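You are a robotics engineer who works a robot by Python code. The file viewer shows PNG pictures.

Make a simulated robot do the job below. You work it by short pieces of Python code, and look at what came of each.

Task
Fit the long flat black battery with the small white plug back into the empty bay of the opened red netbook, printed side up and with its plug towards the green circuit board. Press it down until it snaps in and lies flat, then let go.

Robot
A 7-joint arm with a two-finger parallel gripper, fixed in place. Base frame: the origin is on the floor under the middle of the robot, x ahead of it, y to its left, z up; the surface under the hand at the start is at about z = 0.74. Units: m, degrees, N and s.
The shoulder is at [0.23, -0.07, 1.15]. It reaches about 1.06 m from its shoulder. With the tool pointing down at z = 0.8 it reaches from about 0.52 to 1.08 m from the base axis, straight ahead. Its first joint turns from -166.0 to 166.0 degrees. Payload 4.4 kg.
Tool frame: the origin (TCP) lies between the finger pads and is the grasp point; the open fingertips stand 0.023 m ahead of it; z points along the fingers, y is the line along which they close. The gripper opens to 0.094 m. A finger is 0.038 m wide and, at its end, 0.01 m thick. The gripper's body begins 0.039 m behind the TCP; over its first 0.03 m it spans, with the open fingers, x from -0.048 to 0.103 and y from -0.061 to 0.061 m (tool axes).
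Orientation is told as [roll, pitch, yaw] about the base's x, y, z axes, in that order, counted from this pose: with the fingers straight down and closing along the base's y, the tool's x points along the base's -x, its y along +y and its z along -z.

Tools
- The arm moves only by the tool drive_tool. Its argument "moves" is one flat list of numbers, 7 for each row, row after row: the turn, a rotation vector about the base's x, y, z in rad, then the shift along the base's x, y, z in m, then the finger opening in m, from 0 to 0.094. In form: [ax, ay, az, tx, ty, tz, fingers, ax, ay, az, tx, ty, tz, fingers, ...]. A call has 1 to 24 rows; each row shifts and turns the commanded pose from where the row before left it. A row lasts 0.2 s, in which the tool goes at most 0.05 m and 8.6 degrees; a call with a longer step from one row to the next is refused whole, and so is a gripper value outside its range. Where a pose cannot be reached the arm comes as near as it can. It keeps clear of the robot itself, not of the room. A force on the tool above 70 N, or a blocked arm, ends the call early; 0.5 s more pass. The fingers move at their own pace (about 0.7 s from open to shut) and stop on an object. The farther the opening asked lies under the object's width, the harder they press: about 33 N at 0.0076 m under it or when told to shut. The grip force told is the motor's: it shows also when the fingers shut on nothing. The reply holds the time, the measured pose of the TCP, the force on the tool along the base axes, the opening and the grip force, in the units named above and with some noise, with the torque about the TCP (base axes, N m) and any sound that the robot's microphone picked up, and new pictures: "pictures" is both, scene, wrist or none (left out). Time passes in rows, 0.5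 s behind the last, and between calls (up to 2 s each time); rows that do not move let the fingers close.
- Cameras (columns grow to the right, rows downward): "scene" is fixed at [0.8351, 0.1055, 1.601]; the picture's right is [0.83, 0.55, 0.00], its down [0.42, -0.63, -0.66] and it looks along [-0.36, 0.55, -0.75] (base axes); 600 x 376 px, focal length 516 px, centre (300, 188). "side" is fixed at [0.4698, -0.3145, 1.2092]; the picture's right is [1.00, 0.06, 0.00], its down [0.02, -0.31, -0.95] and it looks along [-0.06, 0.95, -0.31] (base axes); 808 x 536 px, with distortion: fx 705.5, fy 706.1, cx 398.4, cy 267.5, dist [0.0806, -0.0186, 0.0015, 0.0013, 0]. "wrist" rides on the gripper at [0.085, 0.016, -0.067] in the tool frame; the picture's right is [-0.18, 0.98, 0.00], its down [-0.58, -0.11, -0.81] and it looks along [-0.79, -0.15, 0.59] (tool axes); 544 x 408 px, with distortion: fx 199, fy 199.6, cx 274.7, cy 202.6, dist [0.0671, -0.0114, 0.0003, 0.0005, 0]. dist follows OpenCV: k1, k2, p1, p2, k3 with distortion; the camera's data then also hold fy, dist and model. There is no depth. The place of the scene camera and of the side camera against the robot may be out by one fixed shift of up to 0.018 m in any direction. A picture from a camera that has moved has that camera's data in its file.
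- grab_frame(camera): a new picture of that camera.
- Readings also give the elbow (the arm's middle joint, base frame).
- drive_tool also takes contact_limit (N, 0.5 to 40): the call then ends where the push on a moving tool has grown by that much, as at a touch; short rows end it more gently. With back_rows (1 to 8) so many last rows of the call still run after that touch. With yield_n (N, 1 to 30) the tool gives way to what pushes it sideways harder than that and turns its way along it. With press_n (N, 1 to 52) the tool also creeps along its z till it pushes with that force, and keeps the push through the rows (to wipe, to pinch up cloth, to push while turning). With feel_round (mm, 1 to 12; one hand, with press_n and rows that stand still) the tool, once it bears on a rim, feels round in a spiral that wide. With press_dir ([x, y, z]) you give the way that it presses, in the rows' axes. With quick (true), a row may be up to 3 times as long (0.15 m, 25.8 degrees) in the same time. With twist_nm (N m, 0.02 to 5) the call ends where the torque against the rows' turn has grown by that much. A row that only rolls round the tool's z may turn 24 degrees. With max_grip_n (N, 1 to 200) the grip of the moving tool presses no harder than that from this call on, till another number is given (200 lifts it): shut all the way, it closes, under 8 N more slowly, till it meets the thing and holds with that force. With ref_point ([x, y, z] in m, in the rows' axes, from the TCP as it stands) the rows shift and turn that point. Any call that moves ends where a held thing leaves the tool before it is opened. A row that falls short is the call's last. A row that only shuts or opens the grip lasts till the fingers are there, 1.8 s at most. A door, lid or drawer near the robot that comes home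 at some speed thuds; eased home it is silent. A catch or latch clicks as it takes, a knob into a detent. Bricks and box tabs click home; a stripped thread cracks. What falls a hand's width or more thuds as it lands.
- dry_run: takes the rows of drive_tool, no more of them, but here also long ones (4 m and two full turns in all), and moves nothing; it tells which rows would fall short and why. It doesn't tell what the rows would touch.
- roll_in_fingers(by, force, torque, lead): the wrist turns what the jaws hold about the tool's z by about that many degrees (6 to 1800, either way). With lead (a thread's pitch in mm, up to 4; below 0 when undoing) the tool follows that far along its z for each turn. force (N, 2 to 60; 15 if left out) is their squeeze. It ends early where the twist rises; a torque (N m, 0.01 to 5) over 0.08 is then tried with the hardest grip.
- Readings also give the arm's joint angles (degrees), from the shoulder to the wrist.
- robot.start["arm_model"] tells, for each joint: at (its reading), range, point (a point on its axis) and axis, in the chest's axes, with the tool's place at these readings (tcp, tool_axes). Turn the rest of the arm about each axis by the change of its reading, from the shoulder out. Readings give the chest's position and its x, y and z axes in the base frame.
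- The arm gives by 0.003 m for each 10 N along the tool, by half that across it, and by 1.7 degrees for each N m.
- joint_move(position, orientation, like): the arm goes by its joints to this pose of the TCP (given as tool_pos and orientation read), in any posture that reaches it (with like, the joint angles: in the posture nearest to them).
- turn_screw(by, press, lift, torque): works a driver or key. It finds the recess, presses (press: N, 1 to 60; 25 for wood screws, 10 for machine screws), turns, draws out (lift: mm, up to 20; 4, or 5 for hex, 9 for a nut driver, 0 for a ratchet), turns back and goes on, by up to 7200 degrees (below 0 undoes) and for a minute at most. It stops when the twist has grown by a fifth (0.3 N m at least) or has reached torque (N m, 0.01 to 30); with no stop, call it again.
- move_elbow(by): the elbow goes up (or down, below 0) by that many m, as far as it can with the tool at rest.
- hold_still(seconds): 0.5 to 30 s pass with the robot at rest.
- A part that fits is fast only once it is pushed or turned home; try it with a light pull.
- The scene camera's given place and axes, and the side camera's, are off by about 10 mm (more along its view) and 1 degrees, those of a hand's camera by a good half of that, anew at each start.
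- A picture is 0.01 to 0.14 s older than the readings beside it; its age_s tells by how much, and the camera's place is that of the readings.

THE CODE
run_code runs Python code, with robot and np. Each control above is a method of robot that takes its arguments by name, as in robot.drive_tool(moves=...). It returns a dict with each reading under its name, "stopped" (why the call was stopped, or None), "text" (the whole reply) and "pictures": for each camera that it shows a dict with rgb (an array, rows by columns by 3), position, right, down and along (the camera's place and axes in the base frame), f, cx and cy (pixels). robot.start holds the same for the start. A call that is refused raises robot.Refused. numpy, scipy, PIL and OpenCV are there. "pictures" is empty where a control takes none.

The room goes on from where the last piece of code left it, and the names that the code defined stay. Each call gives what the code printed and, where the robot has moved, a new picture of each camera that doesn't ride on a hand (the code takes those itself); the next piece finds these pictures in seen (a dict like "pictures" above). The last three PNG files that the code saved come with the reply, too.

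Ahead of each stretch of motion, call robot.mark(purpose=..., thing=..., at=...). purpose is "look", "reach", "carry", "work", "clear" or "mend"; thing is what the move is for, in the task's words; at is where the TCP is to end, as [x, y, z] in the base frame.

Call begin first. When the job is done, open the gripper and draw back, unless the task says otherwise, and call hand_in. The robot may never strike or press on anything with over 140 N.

Request:
begin()

```text
The code runs in /workdir/runs/start0.
t: 0.0
tool_pos: [0.0508, 0.6102, 1.041]
orientation: [0.0, 0.2, 0.0]
wrist_force: [-0.2, 0.4, 0.0]
ft_torque: [-0.01, -0.01, 0.01]
grip_width: 0.0938
grasp_force: 0.0
joint angles: [-85.6, 48.7, 31.0, 85.1, -28.5, 54.1, 124.8]
elbow: [0.238, 0.3048, 1.4309]
chest position: [0.2304, 0.0018, 1.1488]
chest axes: [[1.0, 0.0, -0.0007], [0.0, 1.0, -0.001], [0.0007, 0.001, 1.0]]
at 0 s; pictures: scene, side
```

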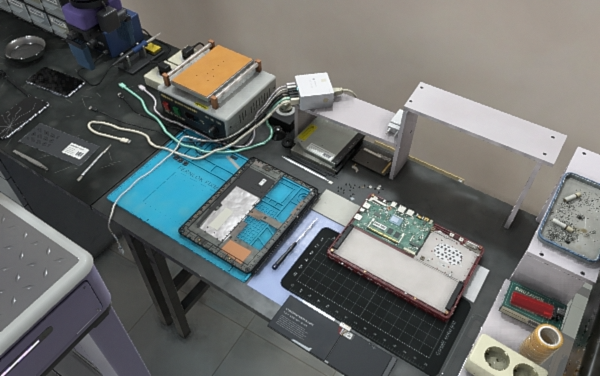

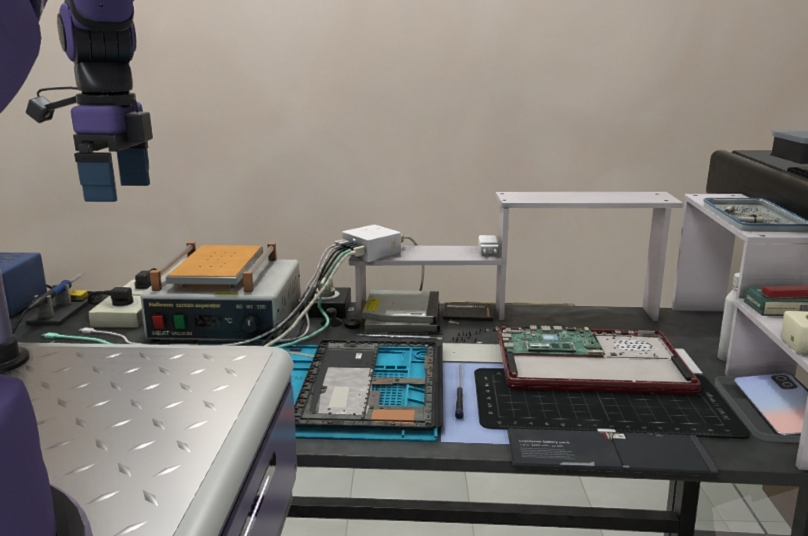

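```python
import cv2, json
from PIL import Image
print(robot.start.keys())
for k,v in robot.start.items():
    if k not in('pictures','text'): print(k,v)
for c,p in robot.start['pictures'].items():
    print(c,{k:v for k,v in p.items() if k!='rgb'})
def save(img,name,box=None,s=1):
    if box: img=img[box[1]:box[3],box[0]:box[2]]
    if s!=1: img=cv2.resize(img,None,fx=s,fy=s,interpolation=cv2.INTER_CUBIC)
    Image.fromarray(img).save(name)
P=robot.start['pictures']
save(P['scene']['rgb'],'a.png',(250,180,510,376),5)
save(P['side']['rgb'],'b.png',(460,300,780,490),4)
r=robot.grab_frame(camera='wrist')
print(r.keys())
w=r['pictures']['wrist']
print({k:v for k,v in w.items() if k!='rgb'})
save(w['rgb'],'c.png',None,2)
```

```text
dict_keys(['stopped', 'text', 't', 'tool_pos', 'orientation', 'wrist_force', 'ft_torque', 'grip_width', 'grasp_force', 'joint angles', 'elbow', 'chest position', 'chest axes', 'pictures', 'arm_model'])
stopped None
t 0.0
tool_pos [0.0508, 0.6102, 1.041]
orientation [0.0, 0.2, 0.0]
wrist_force [-0.2, 0.4, 0.0]
ft_torque [-0.01, -0.01, 0.01]
grip_width 0.0938
grasp_force 0.0
joint angles [-85.6, 48.7, 31.0, 85.1, -28.5, 54.1, 124.8]
elbow [0.238, 0.3048, 1.4309]
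chest position [0.2304, 0.0018, 1.1488]
chest axes [[1.0, 0.0, -0.0007], [0.0, 1.0, -0.001], [0.0007, 0.001, 1.0]]
arm_model {'at': [-85.61, 48.67, 30.95, 85.1, -28.47, 54.13, 124.84], 'range': [[-164.0, 164.0], [-84.0, 118.0], [-147.0, 147.0], [2.0, 147.0], [-164.0, 164.0], [-115.0, 115.0], [-172.0, 172.0]], 'point': [[-0.0007, -0.0709, -0.1596], [-0.0008, -0.0711, 0.0004], [0.0072, 0.0336, 0.0929], [0.0062, 0.3031, 0.2818], [-0.051, 0.4203, 0.2343], [-0.181, 0.6078, 0.0698], [-0.181, 0.6079, -0.0002]], 'axis': [[0.0007, 0.001, -1.0], [-0.9971, 0.0766, -0.0006], [0.057, 0.7481, 0.6611], [-0.8813, -0.2734, 0.3854], [-0.4624, 0.6664, -0.5849], [-0.821, -0.571, -0.0015], [0.0004, 0.002, -1.0]], 'slides': [False, False, False, False, False, False, False], 'tcp': [-0.1809, 0.6081, -0.1072], 'tool_axes': [[-1.0, 0.0004, -0.0004], [0.0004, 1.0, 0.002], [0.0004, 0.002, -1.0]]}
scene {'position': array([0.8351, 0.1055, 1.601 ]), 'right': array([0.8335, 0.5525, 0.    ]), 'down': array([ 0.4157, -0.6272, -0.6586]), 'along': array([-0.3639,  0.549 , -0.7525]), 'f': 516.5, 'cx': 300.0, 'cy': 188.0, 'age_s': 0.097}
wrist {'position': array([-0.0366,  0.6263,  1.1094]), 'right': array([ 0.1842,  0.9829, -0.002 ]), 'down': array([ 0.5825, -0.1075,  0.8056]), 'along': array([ 0.7917, -0.1495, -0.5924]), 'f': 199.0, 'cx': 274.7, 'cy': 202.6, 'fy': 199.6, 'dist': array([ 0.0671, -0.0114,  0.0003,  0.0005,  0.    ]), 'model': 'radial', 'age_s': 0.078}
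side {'position': array([ 0.4698, -0.3145,  1.2092]), 'right': array([0.998 , 0.0632, 0.    ]), 'down': array([ 0.0196, -0.3102, -0.9505]), 'along': array([-0.0601,  0.9486, -0.3109]), 'f': 705.5, 'cx': 398.4, 'cy': 267.5, 'fy': 706.1, 'dist': array([ 0.0806, -0.0186,  0.0015,  0.0013,  0.    ]), 'model': 'radial', 'age_s': 0.086}
dict_keys(['stopped', 'text', 'taken', 'pictures'])
{'position': array([-0.0366,  0.6263,  1.1094]), 'right': array([ 0.1842,  0.9829, -0.002 ]), 'down': array([ 0.5825, -0.1075,  0.8056]), 'along': array([ 0.7917, -0.1495, -0.5924]), 'f': 199.0, 'cx': 274.7, 'cy': 202.6, 'fy': 199.6, 'dist': array([ 0.0671, -0.0114,  0.0003,  0.0005,  0.    ]), 'model': 'radial', 'age_s': 0.078}
at 0 s; pictures: a.png, b.png, c.png
```

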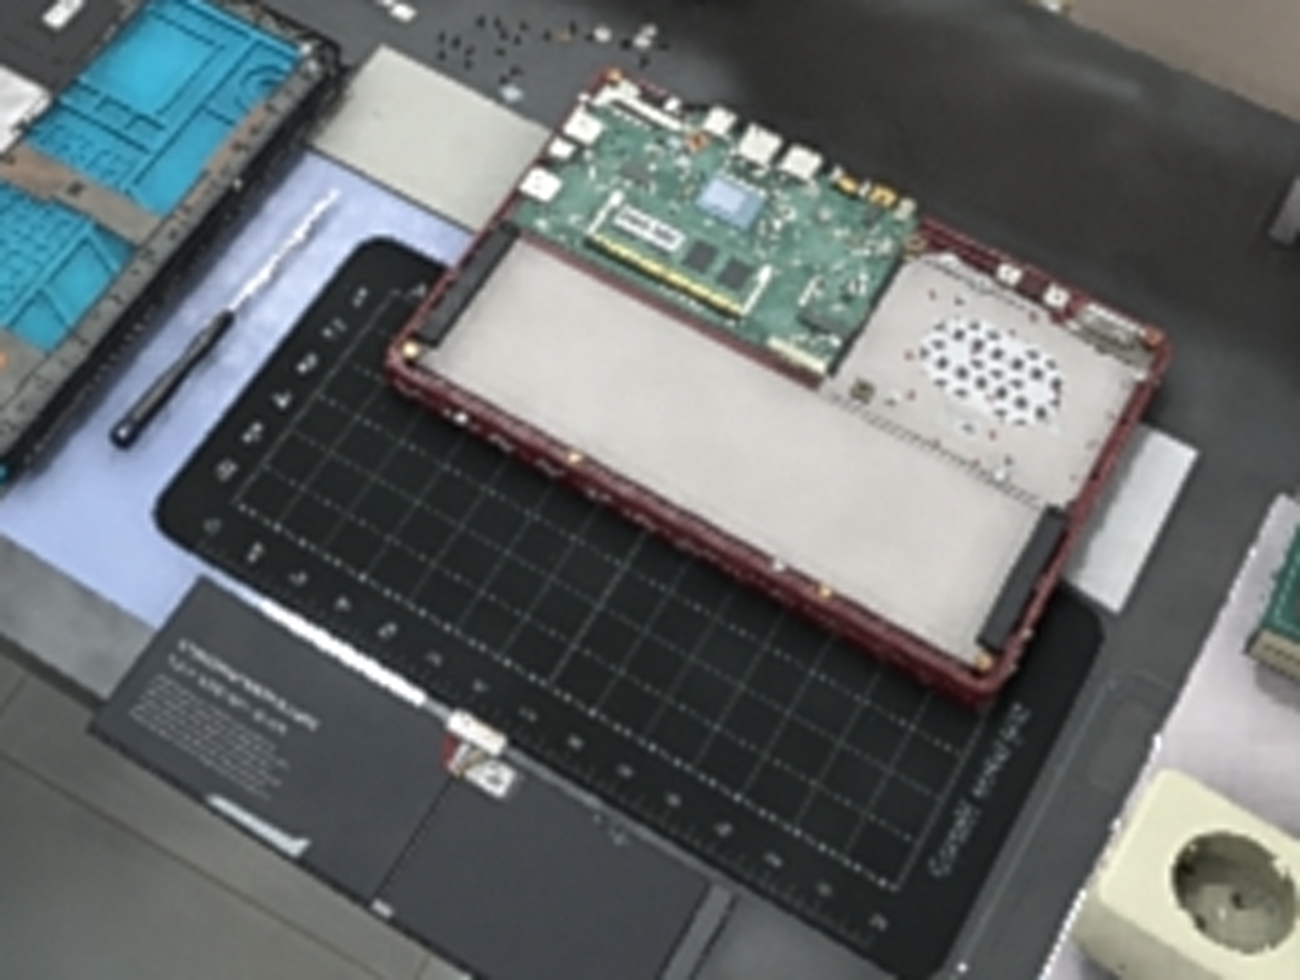

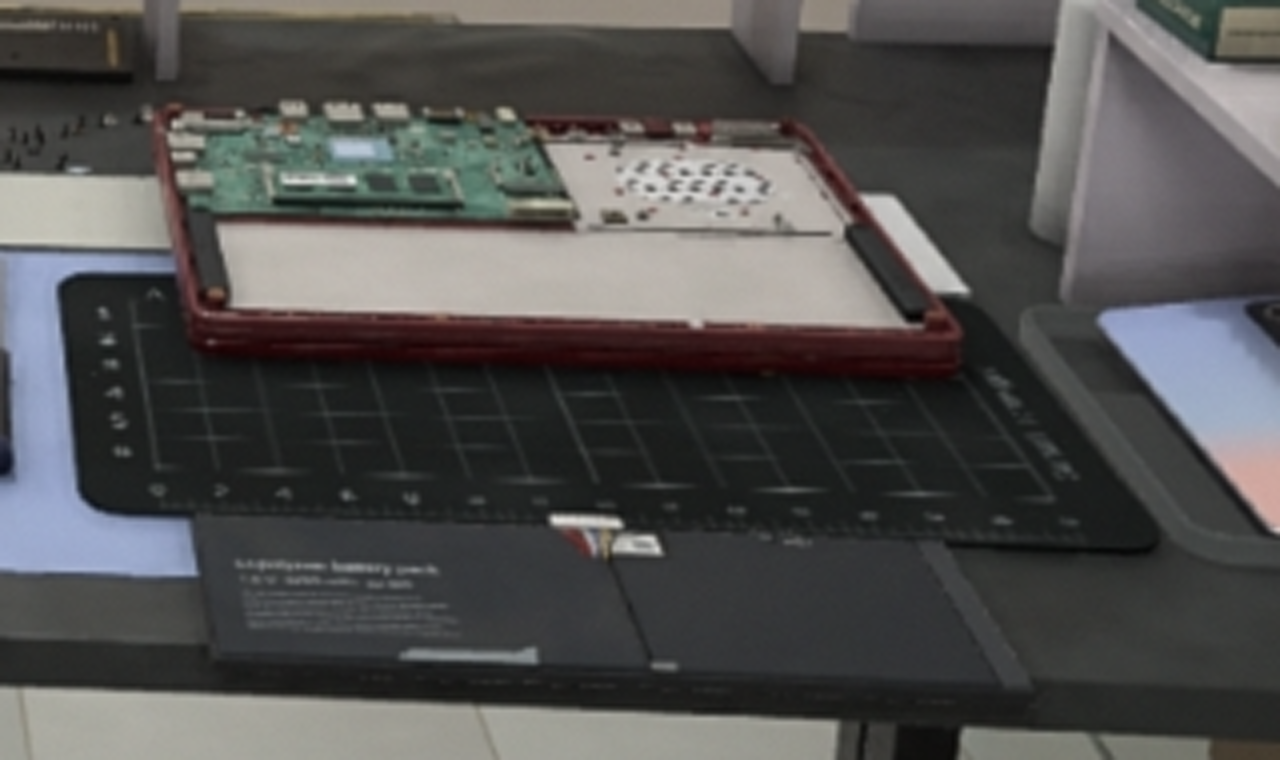

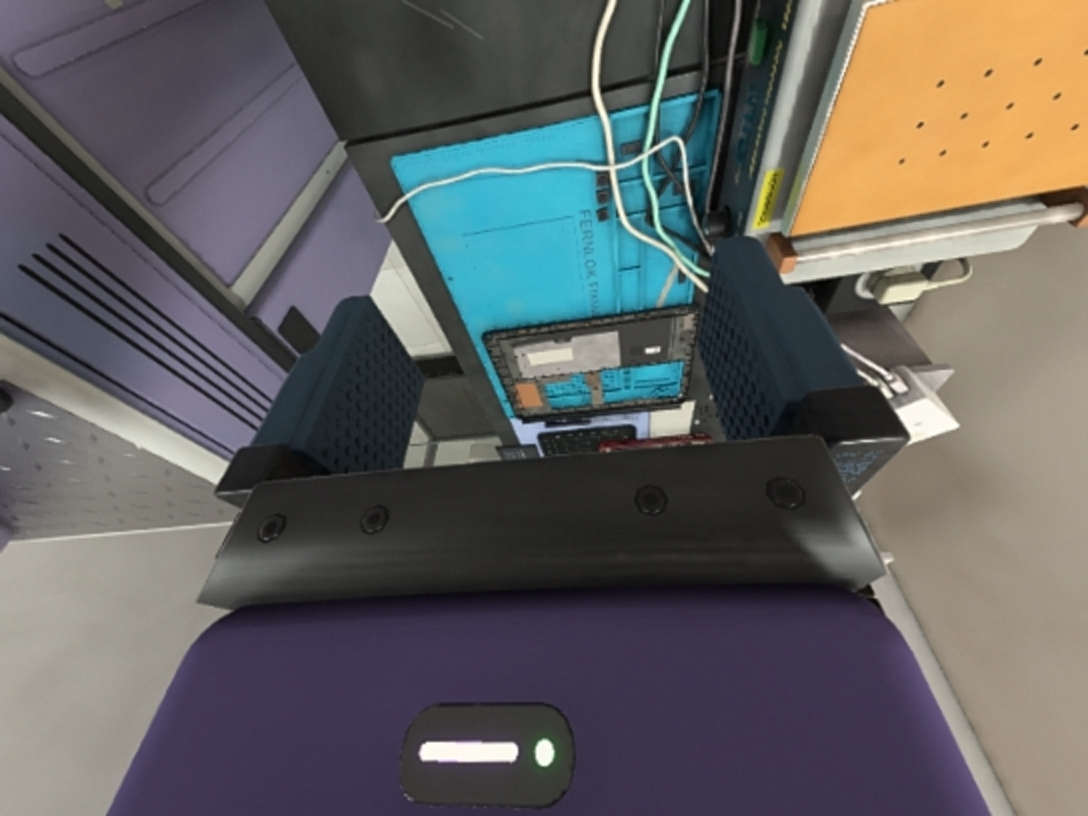

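```python
def avg(cam,n=8):
    ims=[];
    for i in range(n):
        p=robot.grab_frame(camera=cam)['pictures'][cam]; ims.append(p['rgb'].astype(np.float32))
    q=dict(p); q['rgb']=np.clip(np.mean(ims,0),0,255).astype(np.uint8); q['f32']=np.mean(ims,0)
    return q
SC0=avg('scene',10); SD0=avg('side',10); WR0=avg('wrist',4)
def KD(p):
    K=np.array([[p['f'],0,p['cx']],[0,p.get('fy',p['f']),p['cy']],[0,0,1.]])
    D=np.array(p.get('dist',np.zeros(5)),float)
    return K,D
def Rm(p): return np.array([p['right'],p['down'],p['along']],float)
def ray(p,uv):
    K,D=KD(p)
    x=cv2.undistortPointsIter(np.array(uv,float).reshape(-1,1,2),K,D,None,None,(3,50,1e-9)).reshape(-1,2)
    d=np.c_[x,np.ones(len(x))]@Rm(p)
    return d/np.linalg.norm(d,axis=1,keepdims=True)
def proj(p,X):
    K,D=KD(p)
    Xc=(np.array(X,float).reshape(-1,3)-p['position'])@Rm(p).T
    return cv2.projectPoints(Xc,np.zeros(3),np.zeros(3),K,D)[0].reshape(-1,2)
def onz(p,uv,z):
    d=ray(p,uv); o=np.array(p['position'])
    return o+d*((z-o[2])/d[:,2])[:,None]
def tri(obs):
    A=np.zeros((3,3));b=np.zeros(3)
    for p,uv in obs:
        d=ray(p,uv)[0];M=np.eye(3)-np.outer(d,d);A+=M;b+=M@p['position']
    X=np.linalg.solve(A,b)
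    return X,[np.round(proj(p,X)[0]-uv,1) for p,uv in obs]
def zoom(p,name,box,s,gamma=1.0,grid=10):
    img=p['f32'] if 'f32' in p else p['rgb'].astype(np.float32)
    img=img[box[1]:box[3],box[0]:box[2]]
    img=cv2.resize(img,None,fx=s,fy=s,interpolation=cv2.INTER_CUBIC)
    img=(255*(np.clip(img,0,255)/255)**gamma).astype(np.uint8).copy()
    if grid:
        for u in range((box[0]//grid+1)*grid,box[2],grid):
            x=int((u-box[0]+.5)*s); cv2.line(img,(x,0),(x,8),(255,255,0),1)
            if u%(2*grid)==0: cv2.putText(img,str(u),(x-12,20),0,.4,(255,255,0),1)
        for v in range((box[1]//grid+1)*grid,box[3],grid):
            y=int((v-box[1]+.5)*s); cv2.line(img,(0,y),(8,y),(255,255,0),1)
            if v%(2*grid)==0: cv2.putText(img,str(v),(10,y+4),0,.4,(255,255,0),1)
    Image.fromarray(img).save(name)
zoom(SC0,'a.png',(260,280,420,376),8,0.6)
zoom(SD0,'b.png',(495,415,735,490),6,0.6)
zoom(SC0,'c.png',(320,185,500,330),7,0.8)
```

```text
at 0 s; pictures: a.png, b.png, c.png
```

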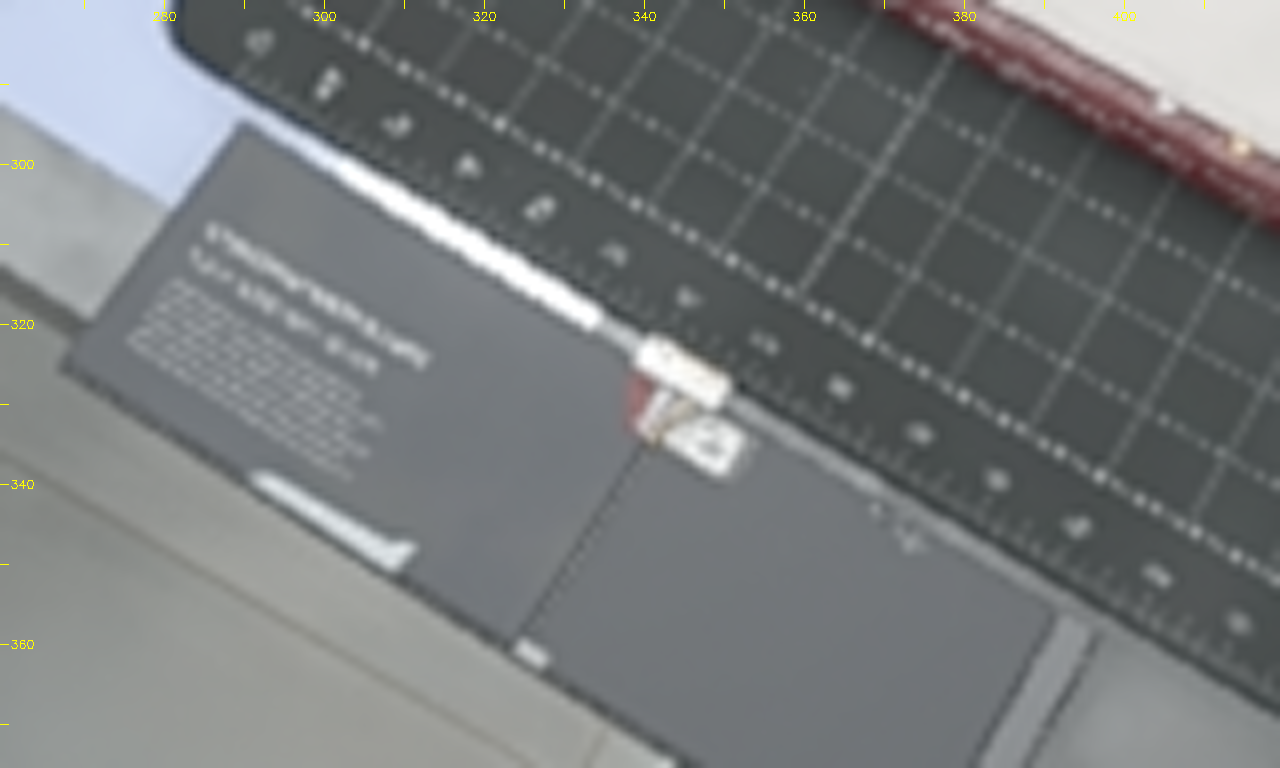

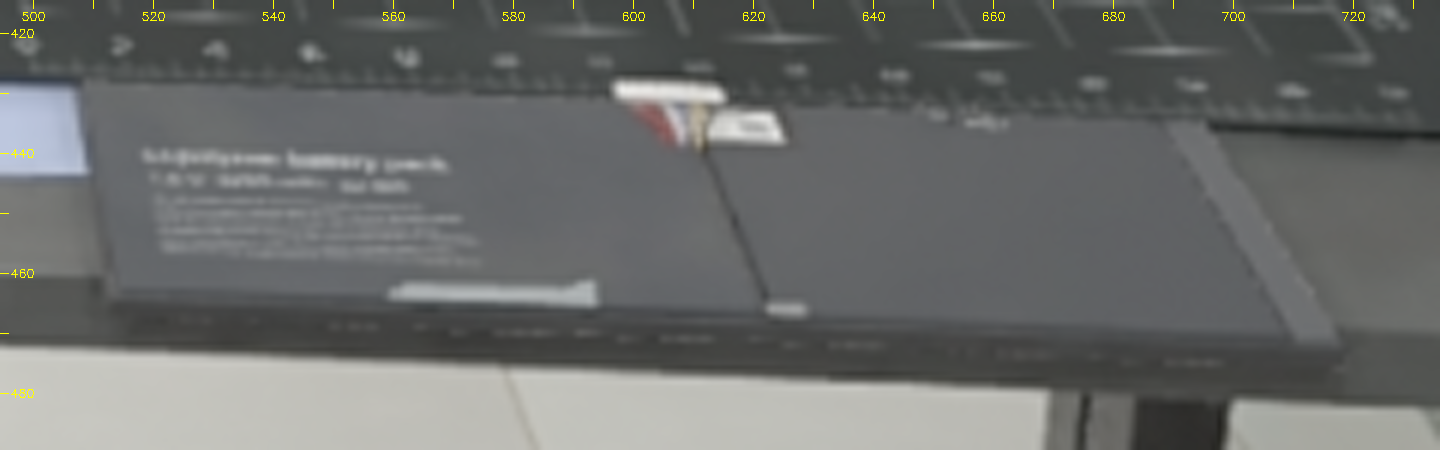

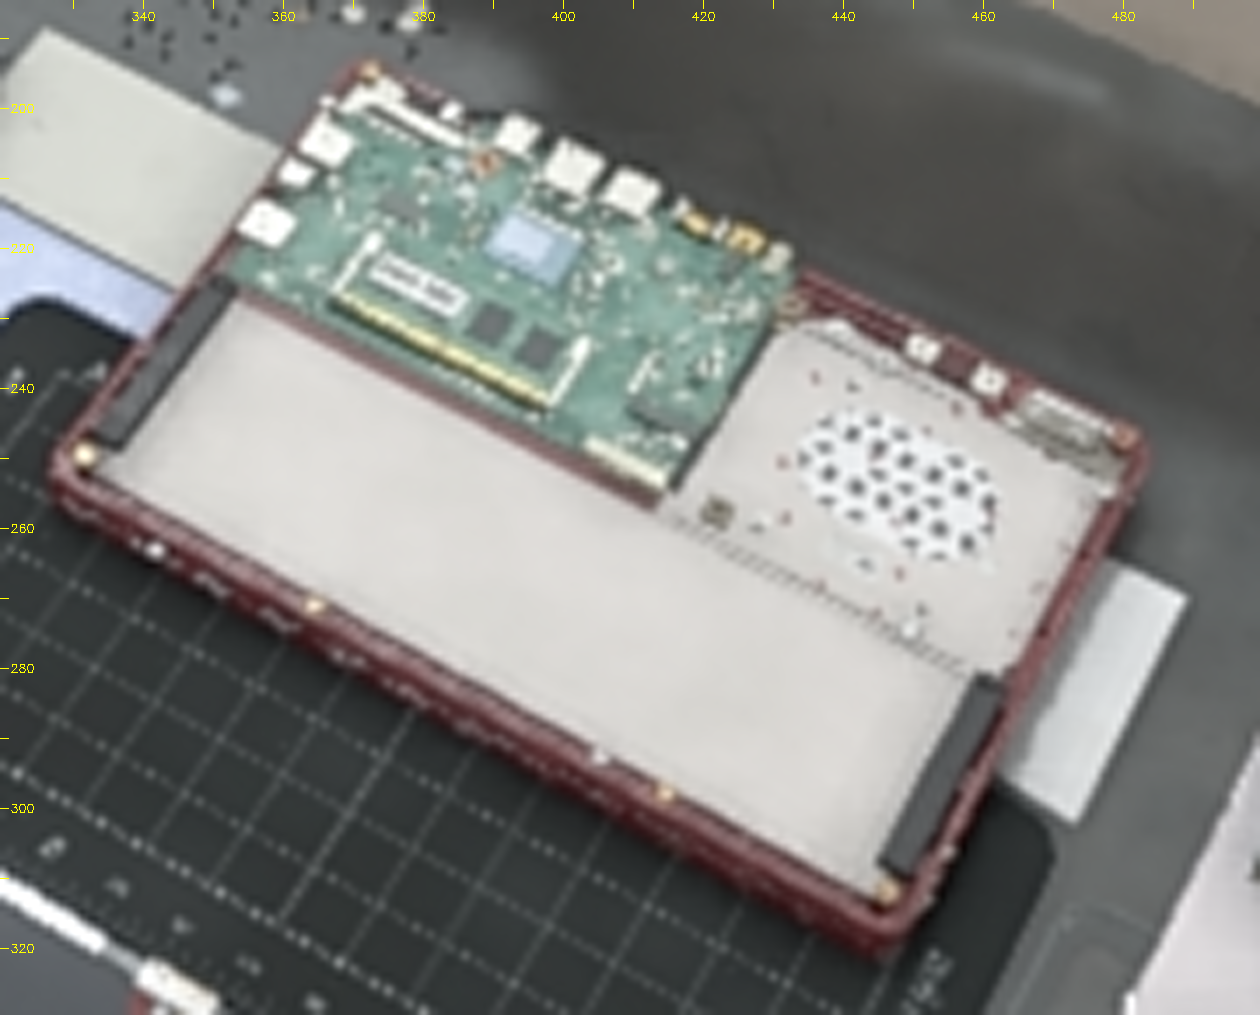

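```python
zoom(SD0,'a.png',(485,315,715,405),6,0.7)
def Z(box,s,x,y): return (box[0]+(x+.5)/s-.5, box[1]+(y+.5)/s-.5)
bs=(260,280,420,376); bd=(495,415,735,490)
pts={'bat_far_left':(Z(bs,8,243,120),Z(bd,6,82,80)),
'bat_near_left':(Z(bs,8,65,362),Z(bd,6,108,298)),
'bat_far_right':(Z(bs,8,1095,625),Z(bd,6,1205,122)),
'plug':(Z(bs,8,683,370),Z(bd,6,668,90)),
'sticker':(Z(bs,8,532,654),Z(bd,6,787,309)),
'label_r':(Z(bs,8,412,546),Z(bd,6,594,283)),
'label_l':(Z(bs,8,252,484),Z(bd,6,390,297)),
}
for k,(a,b) in pts.items():
    X,e=tri([(SC0,a),(SD0,b)]); print(k,X.round(4),e)
```

```text
bat_far_left [0.554  0.5017 0.7313] [array([1.9, 3.4]), array([-4.8, -3.4])]
bat_near_left [0.5531 0.4308 0.7248] [array([1.9, 3.7]), array([-5.4, -3.8])]
bat_far_right [0.7798 0.4968 0.7372] [array([2.8, 5.7]), array([-8.3, -4.6])]
plug [0.6747 0.5009 0.7359] [array([2.3, 4.4]), array([-6.3, -3.9])]
sticker [0.6808 0.4268 0.7331] [array([2.4, 5.1]), array([-7.5, -4.7])]
label_r [0.6459 0.4335 0.7324] [array([2.4, 4.8]), array([-7.1, -4.6])]
label_l [0.6069 0.4276 0.7302] [array([2.1, 4.1]), array([-5.9, -4. ])]
at 0 s; pictures: a.png
```

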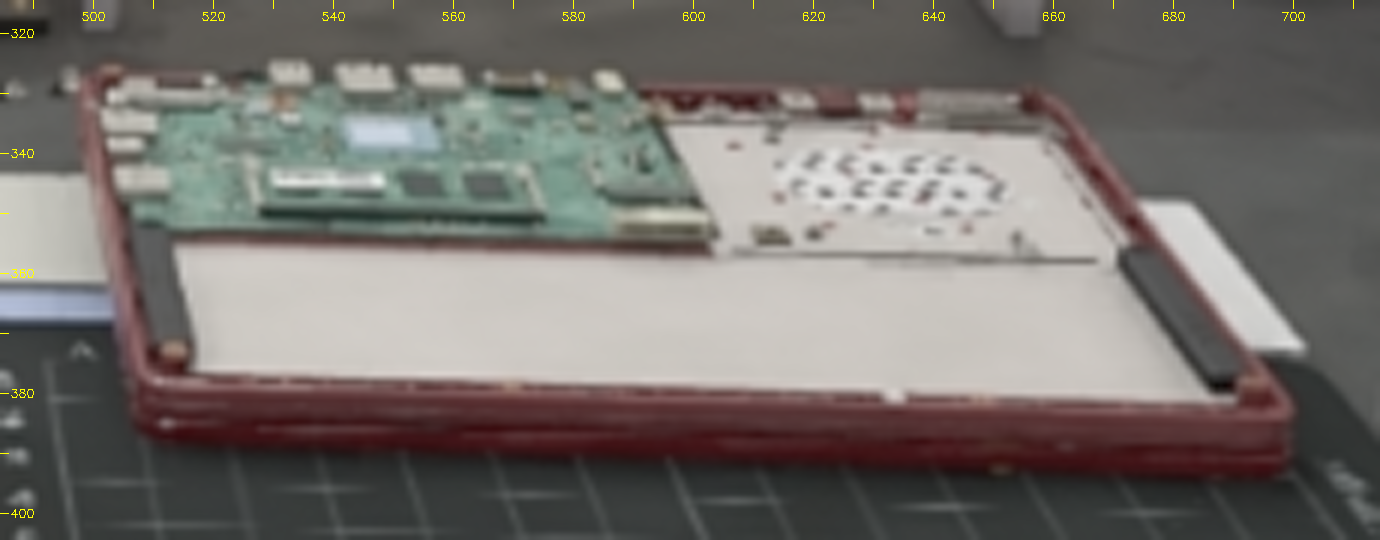

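```python
bs2=(320,185,500,330); bd2=(485,315,715,405)
pts2={'screw_nl':(Z(bs2,7,85,454),Z(bd2,6,174,350)),
'screw_nr':(Z(bs2,7,887,890),Z(bd2,6,1252,383)),
'screw_fl':(Z(bs2,7,371,70),Z(bd2,6,110,72)),
'chip':(Z(bs2,7,533,248),Z(bd2,6,392,133)),
'white_front':(Z(bs2,7,599,755),Z(bd2,6,894,396)),
'chipA':(Z(bs2,7,490,324),Z(bd2,6,423,184)),
'chipB':(Z(bs2,7,540,349),Z(bd2,6,487,186)),
'sq':(Z(bs2,7,717,512),Z(bd2,6,771,235)),
'spkR_far_in':(Z(bs2,7,976,674),Z(bd2,6,1120,250)),
'spkL_far_in':(Z(bs2,7,238,287),Z(bd2,6,168,230)),
}
for k,(a,b) in pts2.items():
    X,e=tri([(SC0,a),(SD0,b)]); print(k,X.round(4),e)
from scipy.spatial.transform import Rotation as Rot
r=robot.dry_run(moves=[0,0,0,0.50,-0.06,-0.14,0.094, 0,0,0,0.08,-0.085,-0.10,0.094, 0,0,0,0,0,-0.05,0.094, 0,0,0,0,0.19,0.03,0.094])
print(r['text'])
```

```text
screw_nl [0.5717 0.6226 0.7493] [array([1.8, 2.9]), array([-4. , -2.7])]
screw_nr [0.8159 0.6164 0.7542] [array([2.5, 4.3]), array([-6.1, -3.2])]
screw_fl [0.5705 0.7944 0.7487] [array([1.5, 2.3]), array([-3. , -2.1])]
chip [0.6431 0.7605 0.7473] [array([1.6, 2.5]), array([-3.3, -2.1])]
white_front [0.7362 0.615  0.7482] [array([2.3, 4. ]), array([-5.5, -3.2])]
chipA [0.646  0.7277 0.7476] [array([1.8, 2.9]), array([-3.8, -2.4])]
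chipB [0.6623 0.7275 0.7477] [array([1.8, 2.9]), array([-3.9, -2.5])]
sq [0.729  0.7043 0.7471] [array([2. , 3.3]), array([-4.4, -2.6])]
spkR_far_in [0.8098 0.6913 0.752 ] [array([2.2, 3.6]), array([-5. , -2.7])]
spkL_far_in [0.5774 0.7008 0.7448] [array([1.8, 2.9]), array([-3.8, -2.6])]
every row is in reach
at 0 s; pictures: scene, side
```

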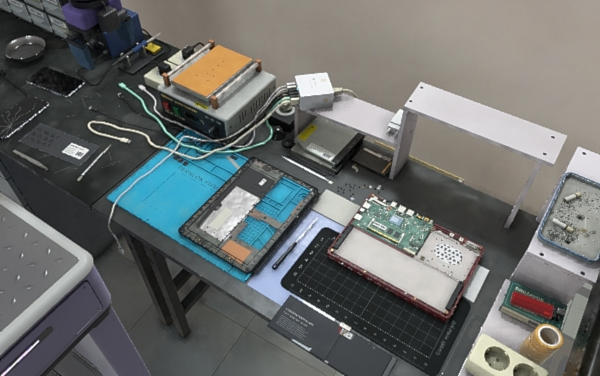

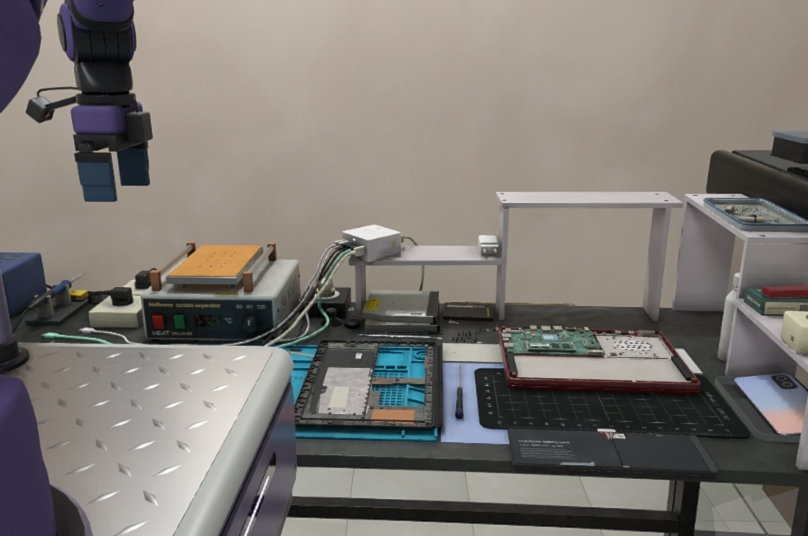

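```python
R0=np.diag([-1.,1.,-1.])
def Rtool(o): return Rot.from_euler('xyz',o,degrees=True).as_matrix()@R0
LAST=robot.start
def show(r):
    print({k:r.get(k) for k in ('t','stopped','tool_pos','orientation','wrist_force','ft_torque','grip_width','grasp_force')})
def path_rows(pts,g,rotvec=(0,0,0),step=0.042,n=None,g0=None):
    pts=np.array(pts,float)
    # Bezier through control points, eased timing
    from scipy.special import comb
    s=np.linspace(0,1,400); m=len(pts)-1
    C=sum(comb(m,i)*((1-s)**(m-i)*s**i)[:,None]*pts[i] for i in range(m+1))
    L=np.r_[0,np.cumsum(np.linalg.norm(np.diff(C,axis=0),axis=1))]
    if n is None: n=max(2,int(np.ceil(L[-1]/step))+2)
    w=np.minimum(np.minimum(np.arange(1,n+1),np.arange(n,0,-1)),2.5).astype(float); w/=w.sum()
    f=np.r_[0,np.cumsum(w)]
    Q=np.stack([np.interp(f*L[-1],L,C[:,k]) for k in range(3)],1)
    rows=[]
    for i in range(n):
        gg=g if g0 is None else g0+(g-g0)*f[i+1]
        rows+=list(np.array(rotvec)*w[i])+list(Q[i+1]-Q[i])+[gg]
    return [float(x) for x in rows]
p0=np.array(LAST['tool_pos'])
tgt=np.array([0.60,0.555,0.87])
robot.mark(purpose='reach',thing='battery',at=[0.635,0.464,0.755])
rows=path_rows([p0,[0.42,0.61,1.0],tgt],0.094,rotvec=(0,np.radians(-0.2),np.radians(-1.3)))
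print(len(rows)//7)
LAST=robot.drive_tool(moves=rows); show(LAST)
V={}
def snap(name,n=6):
    V[name]={'wrist':avg('wrist',n),'scene':avg('scene',n),'side':avg('side',n),'pos':np.array(LAST['tool_pos']),'ori':np.array(LAST['orientation']),'g':LAST['grip_width']}
    return V[name]
v=snap('A')
zoom(v['wrist'],'a.png',(0,0,544,280),2.6,0.8,grid=20)
```

```text
16
{'t': 4.2, 'stopped': None, 'tool_pos': [0.5987, 0.5542, 0.8708], 'orientation': [0.0, 0.0, -1.4], 'wrist_force': [0.7, 0.3, 0.9], 'ft_torque': [0.01, 0.01, 0.0], 'grip_width': 0.0938, 'grasp_force': 0.0}
at 4 s; pictures: scene, side, a.png
```

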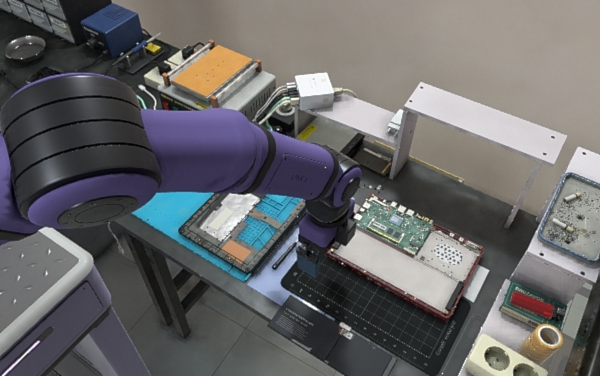

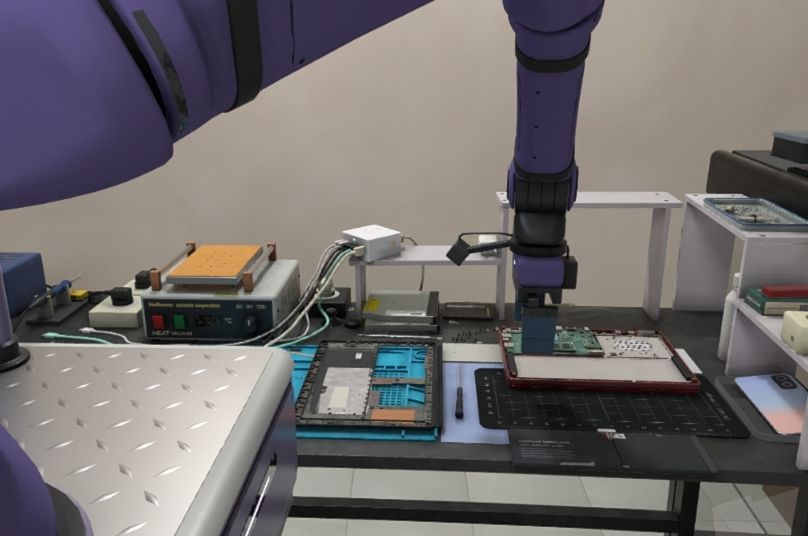

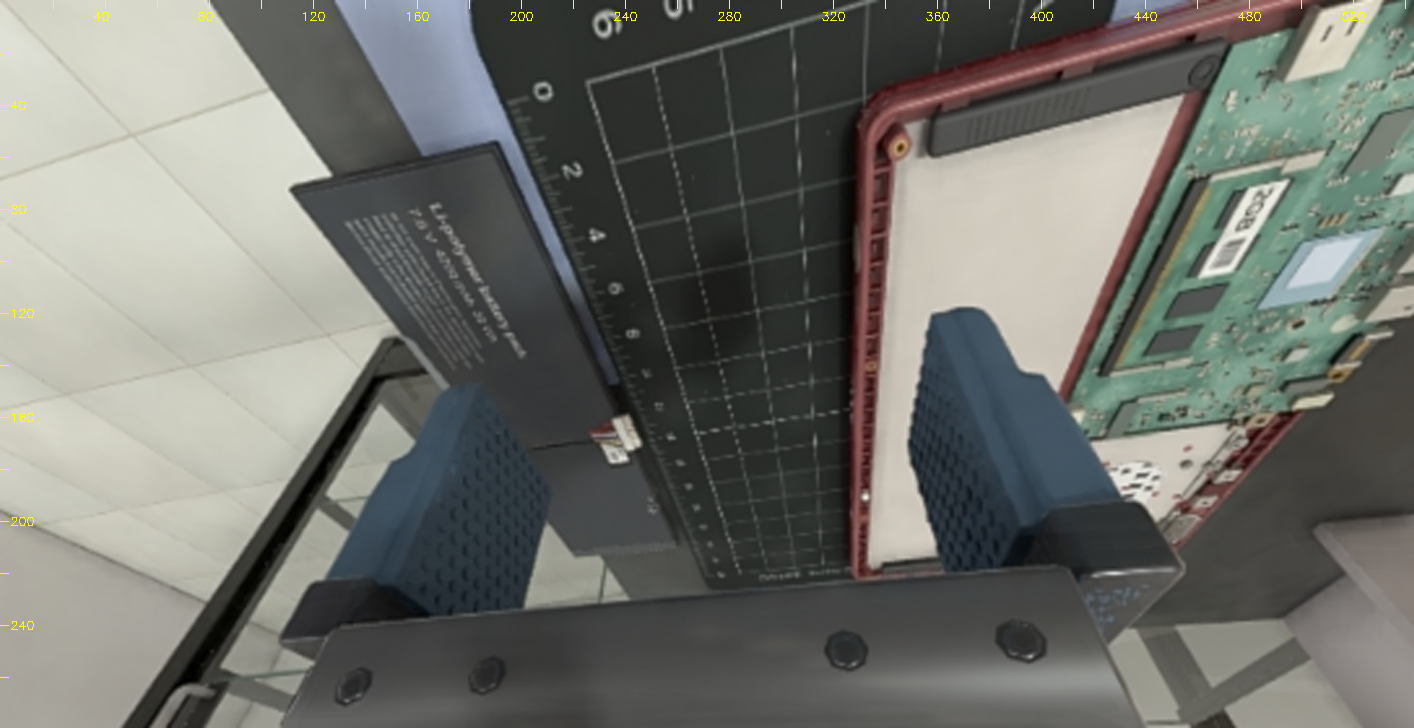

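```python
WA=V['A']['wrist']
print({k:v for k,v in WA.items() if k not in('rgb','f32')})
zoom(WA,'a.png',(100,30,290,230),6,0.65)
zoom(WA,'b.png',(310,0,544,130),6,0.8)
zoom(WA,'c.png',(310,110,544,235),6,0.8)
```

```text
{'position': array([0.5147, 0.5719, 0.9369]), 'right': array([0.2067, 0.9784, 0.003 ]), 'down': array([ 0.5801, -0.1251,  0.8049]), 'along': array([ 0.7879, -0.1646, -0.5933]), 'f': 199.0, 'cx': 274.7, 'cy': 202.6, 'fy': 199.6, 'dist': array([ 0.0671, -0.0114,  0.0003,  0.0005,  0.    ]), 'model': 'radial', 'age_s': 0.08}
at 4 s; pictures: a.png, b.png, c.png
```

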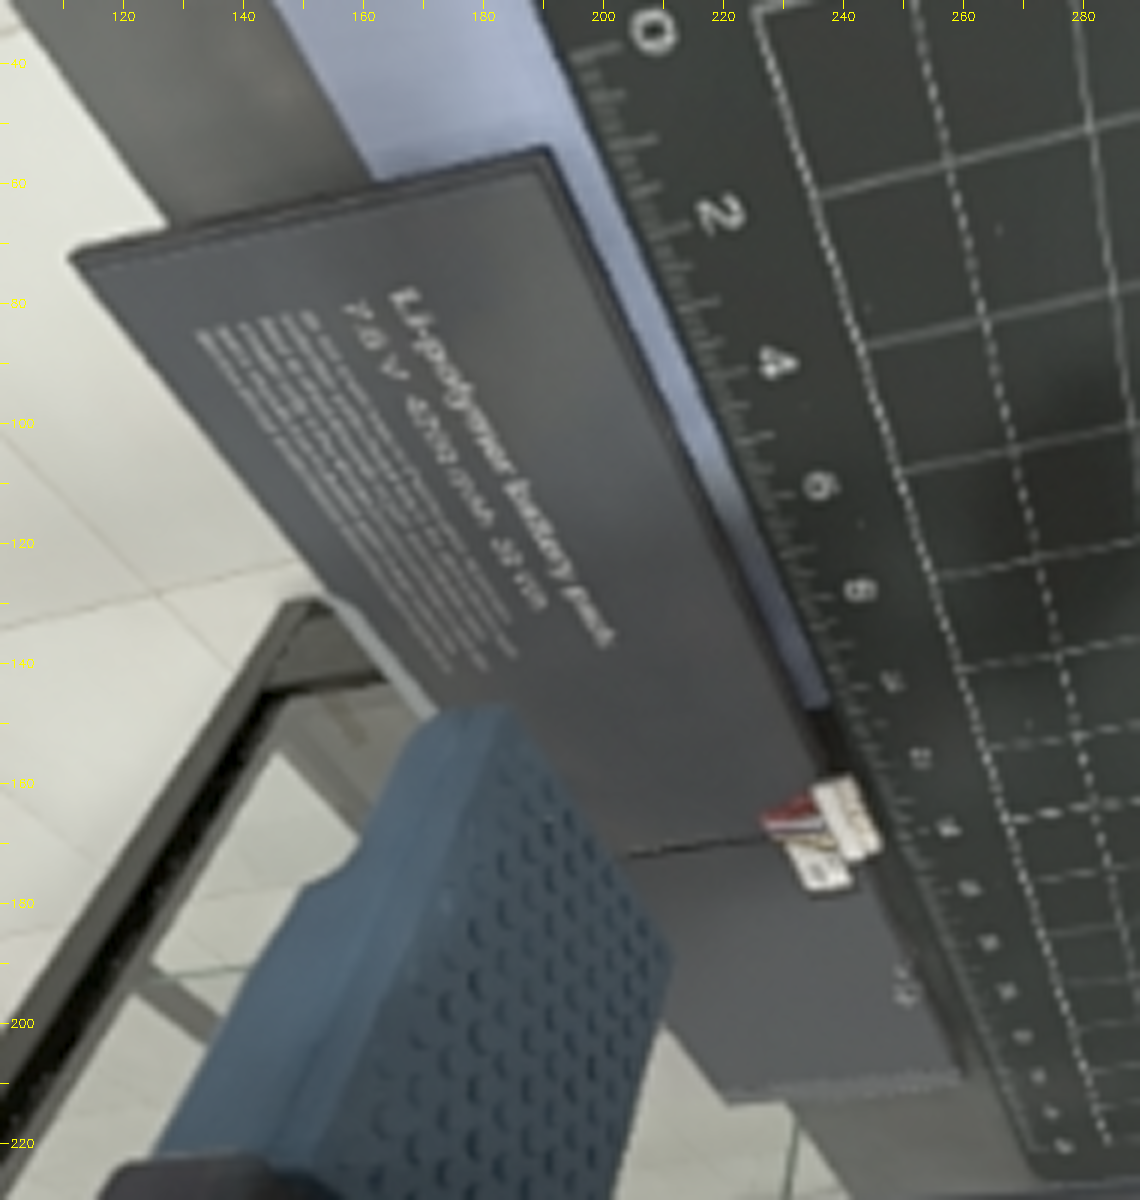

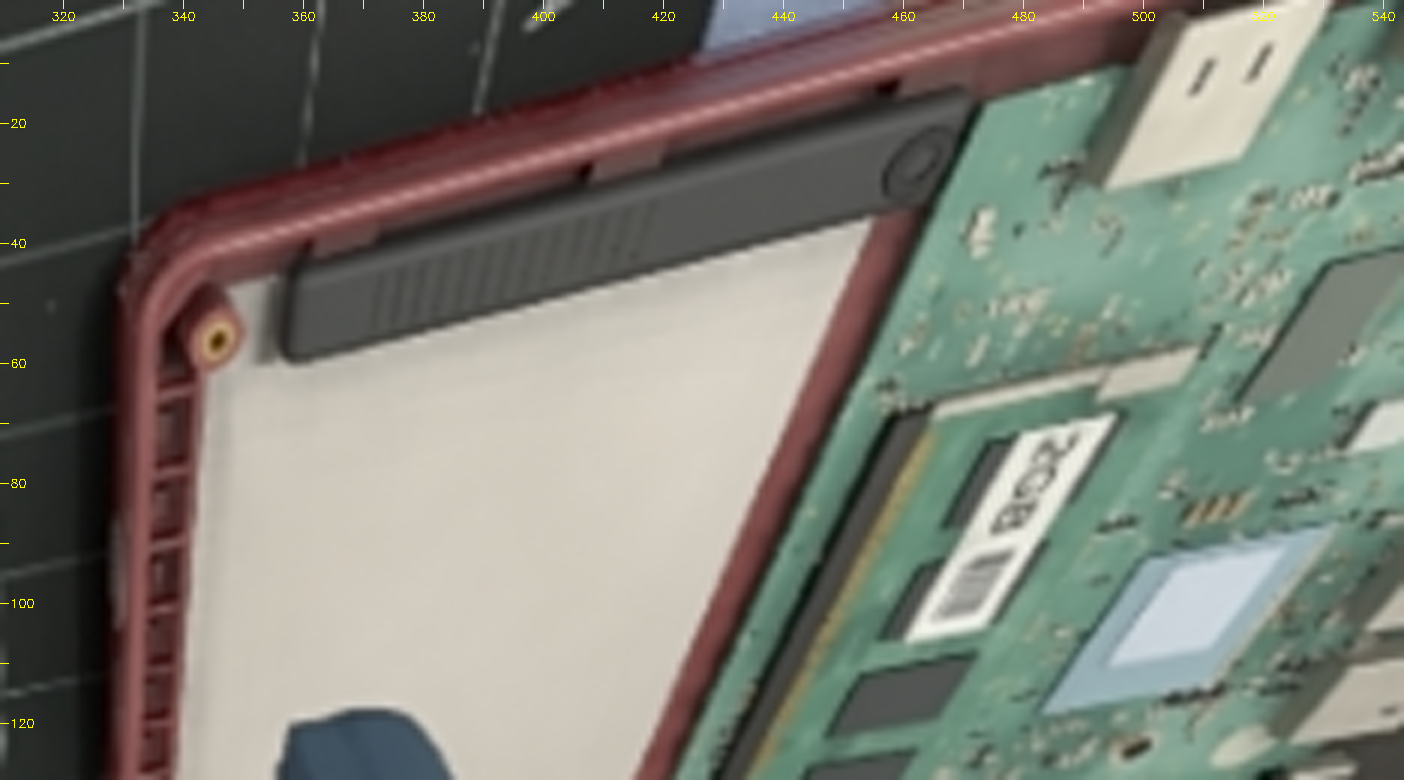

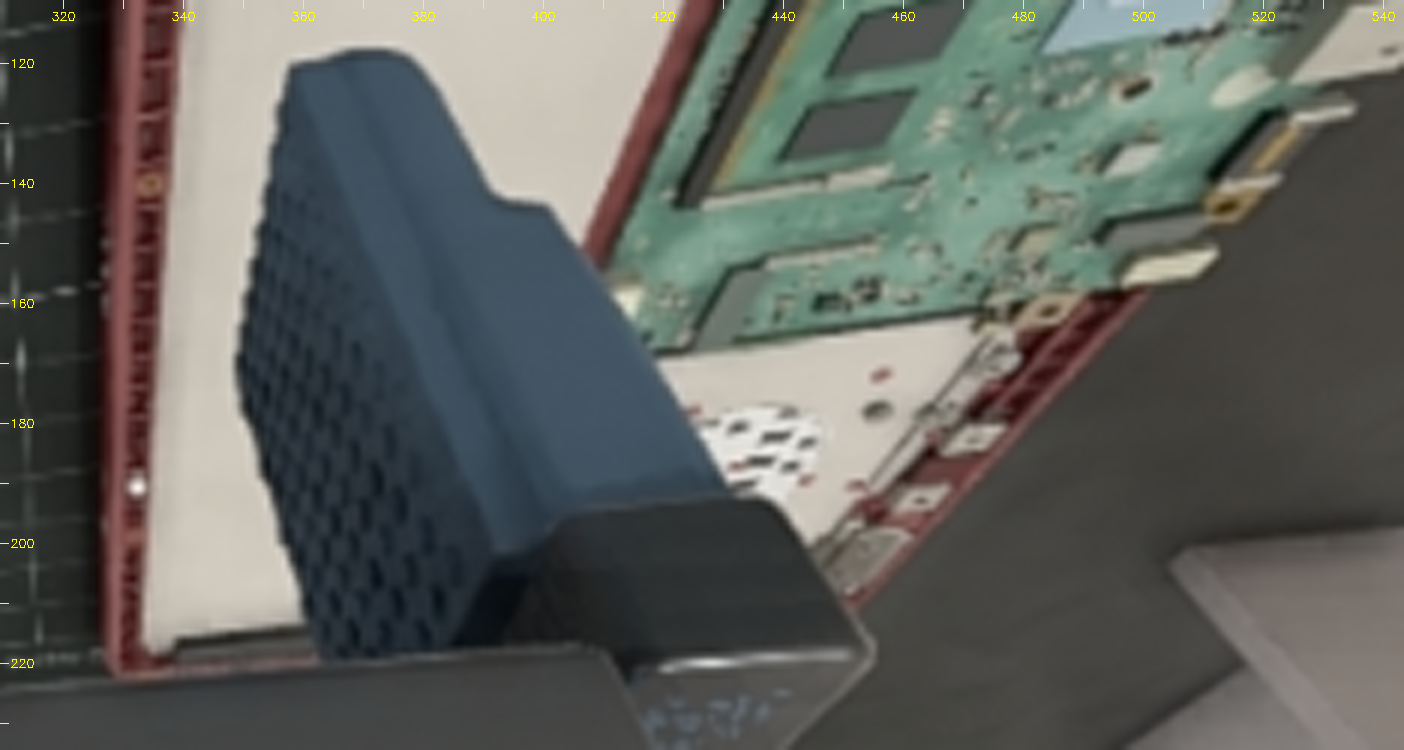

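```python
for i in range(3):
    p=robot.grab_frame(camera='wrist')['pictures']['wrist']; print(p['position'],p['along'])
def tool2w(pos,ori,P): return np.array(pos)+np.array(P)@Rtool(ori).T
tips=np.array([[sx*0.019,sy*y,0.023] for sy in(-1,1) for y in (0.047,0.057) for sx in(-1,1)])
def zoomp(p,name,box,s,X,gamma=0.7,grid=10,lines=None,col=(255,0,0)):
    zoom(p,name,box,s,gamma,grid); im=np.array(Image.open(name))
    if X is not None:
        for u in proj(p,X):
            cv2.circle(im,(int((u[0]-box[0]+.5)*s),int((u[1]-box[1]+.5)*s)),2,col,-1)
    for L in (lines or []):
        L=np.array(L,float); 
        Q=np.concatenate([np.linspace(L[i],L[i+1],30) for i in range(len(L)-1)])
        u=(proj(p,Q)-box[:2]+.5)*s
        cv2.polylines(im,[np.round(u*16).astype(np.int32)],False,(0,255,0),1,cv2.LINE_AA,4)
    Image.fromarray(im).save(name)
zoomp(SD0,'a.png',(60,130,170,215),9,tool2w(robot.start['tool_pos'],robot.start['orientation'],tips))
zoomp(V['A']['side'],'b.png',(495,280,585,365),9,tool2w(V['A']['pos'],V['A']['ori'],tips))
zoomp(V['A']['scene'],'c.png',(280,215,370,290),10,tool2w(V['A']['pos'],V['A']['ori'],tips),0.55)
print(proj(WA,tool2w(V['A']['pos'],V['A']['ori'],tips)))
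```

```text
[0.5147 0.5719 0.9369] [ 0.7879 -0.1646 -0.5933]
[0.5147 0.5719 0.9369] [ 0.7879 -0.1646 -0.5933]
[0.5147 0.5719 0.9369] [ 0.7879 -0.1646 -0.5933]
[[214.93754773 196.34568983]
 [186.08300289 155.153811  ]
 [201.80342585 197.93047418]
 [169.52973801 157.52101098]
 [351.12522956 179.50651437]
 [360.98096245 127.20328163]
 [367.76552882 177.40103849]
 [383.21642813 123.28703782]]
at 4 s; pictures: a.png, b.png, c.png
```

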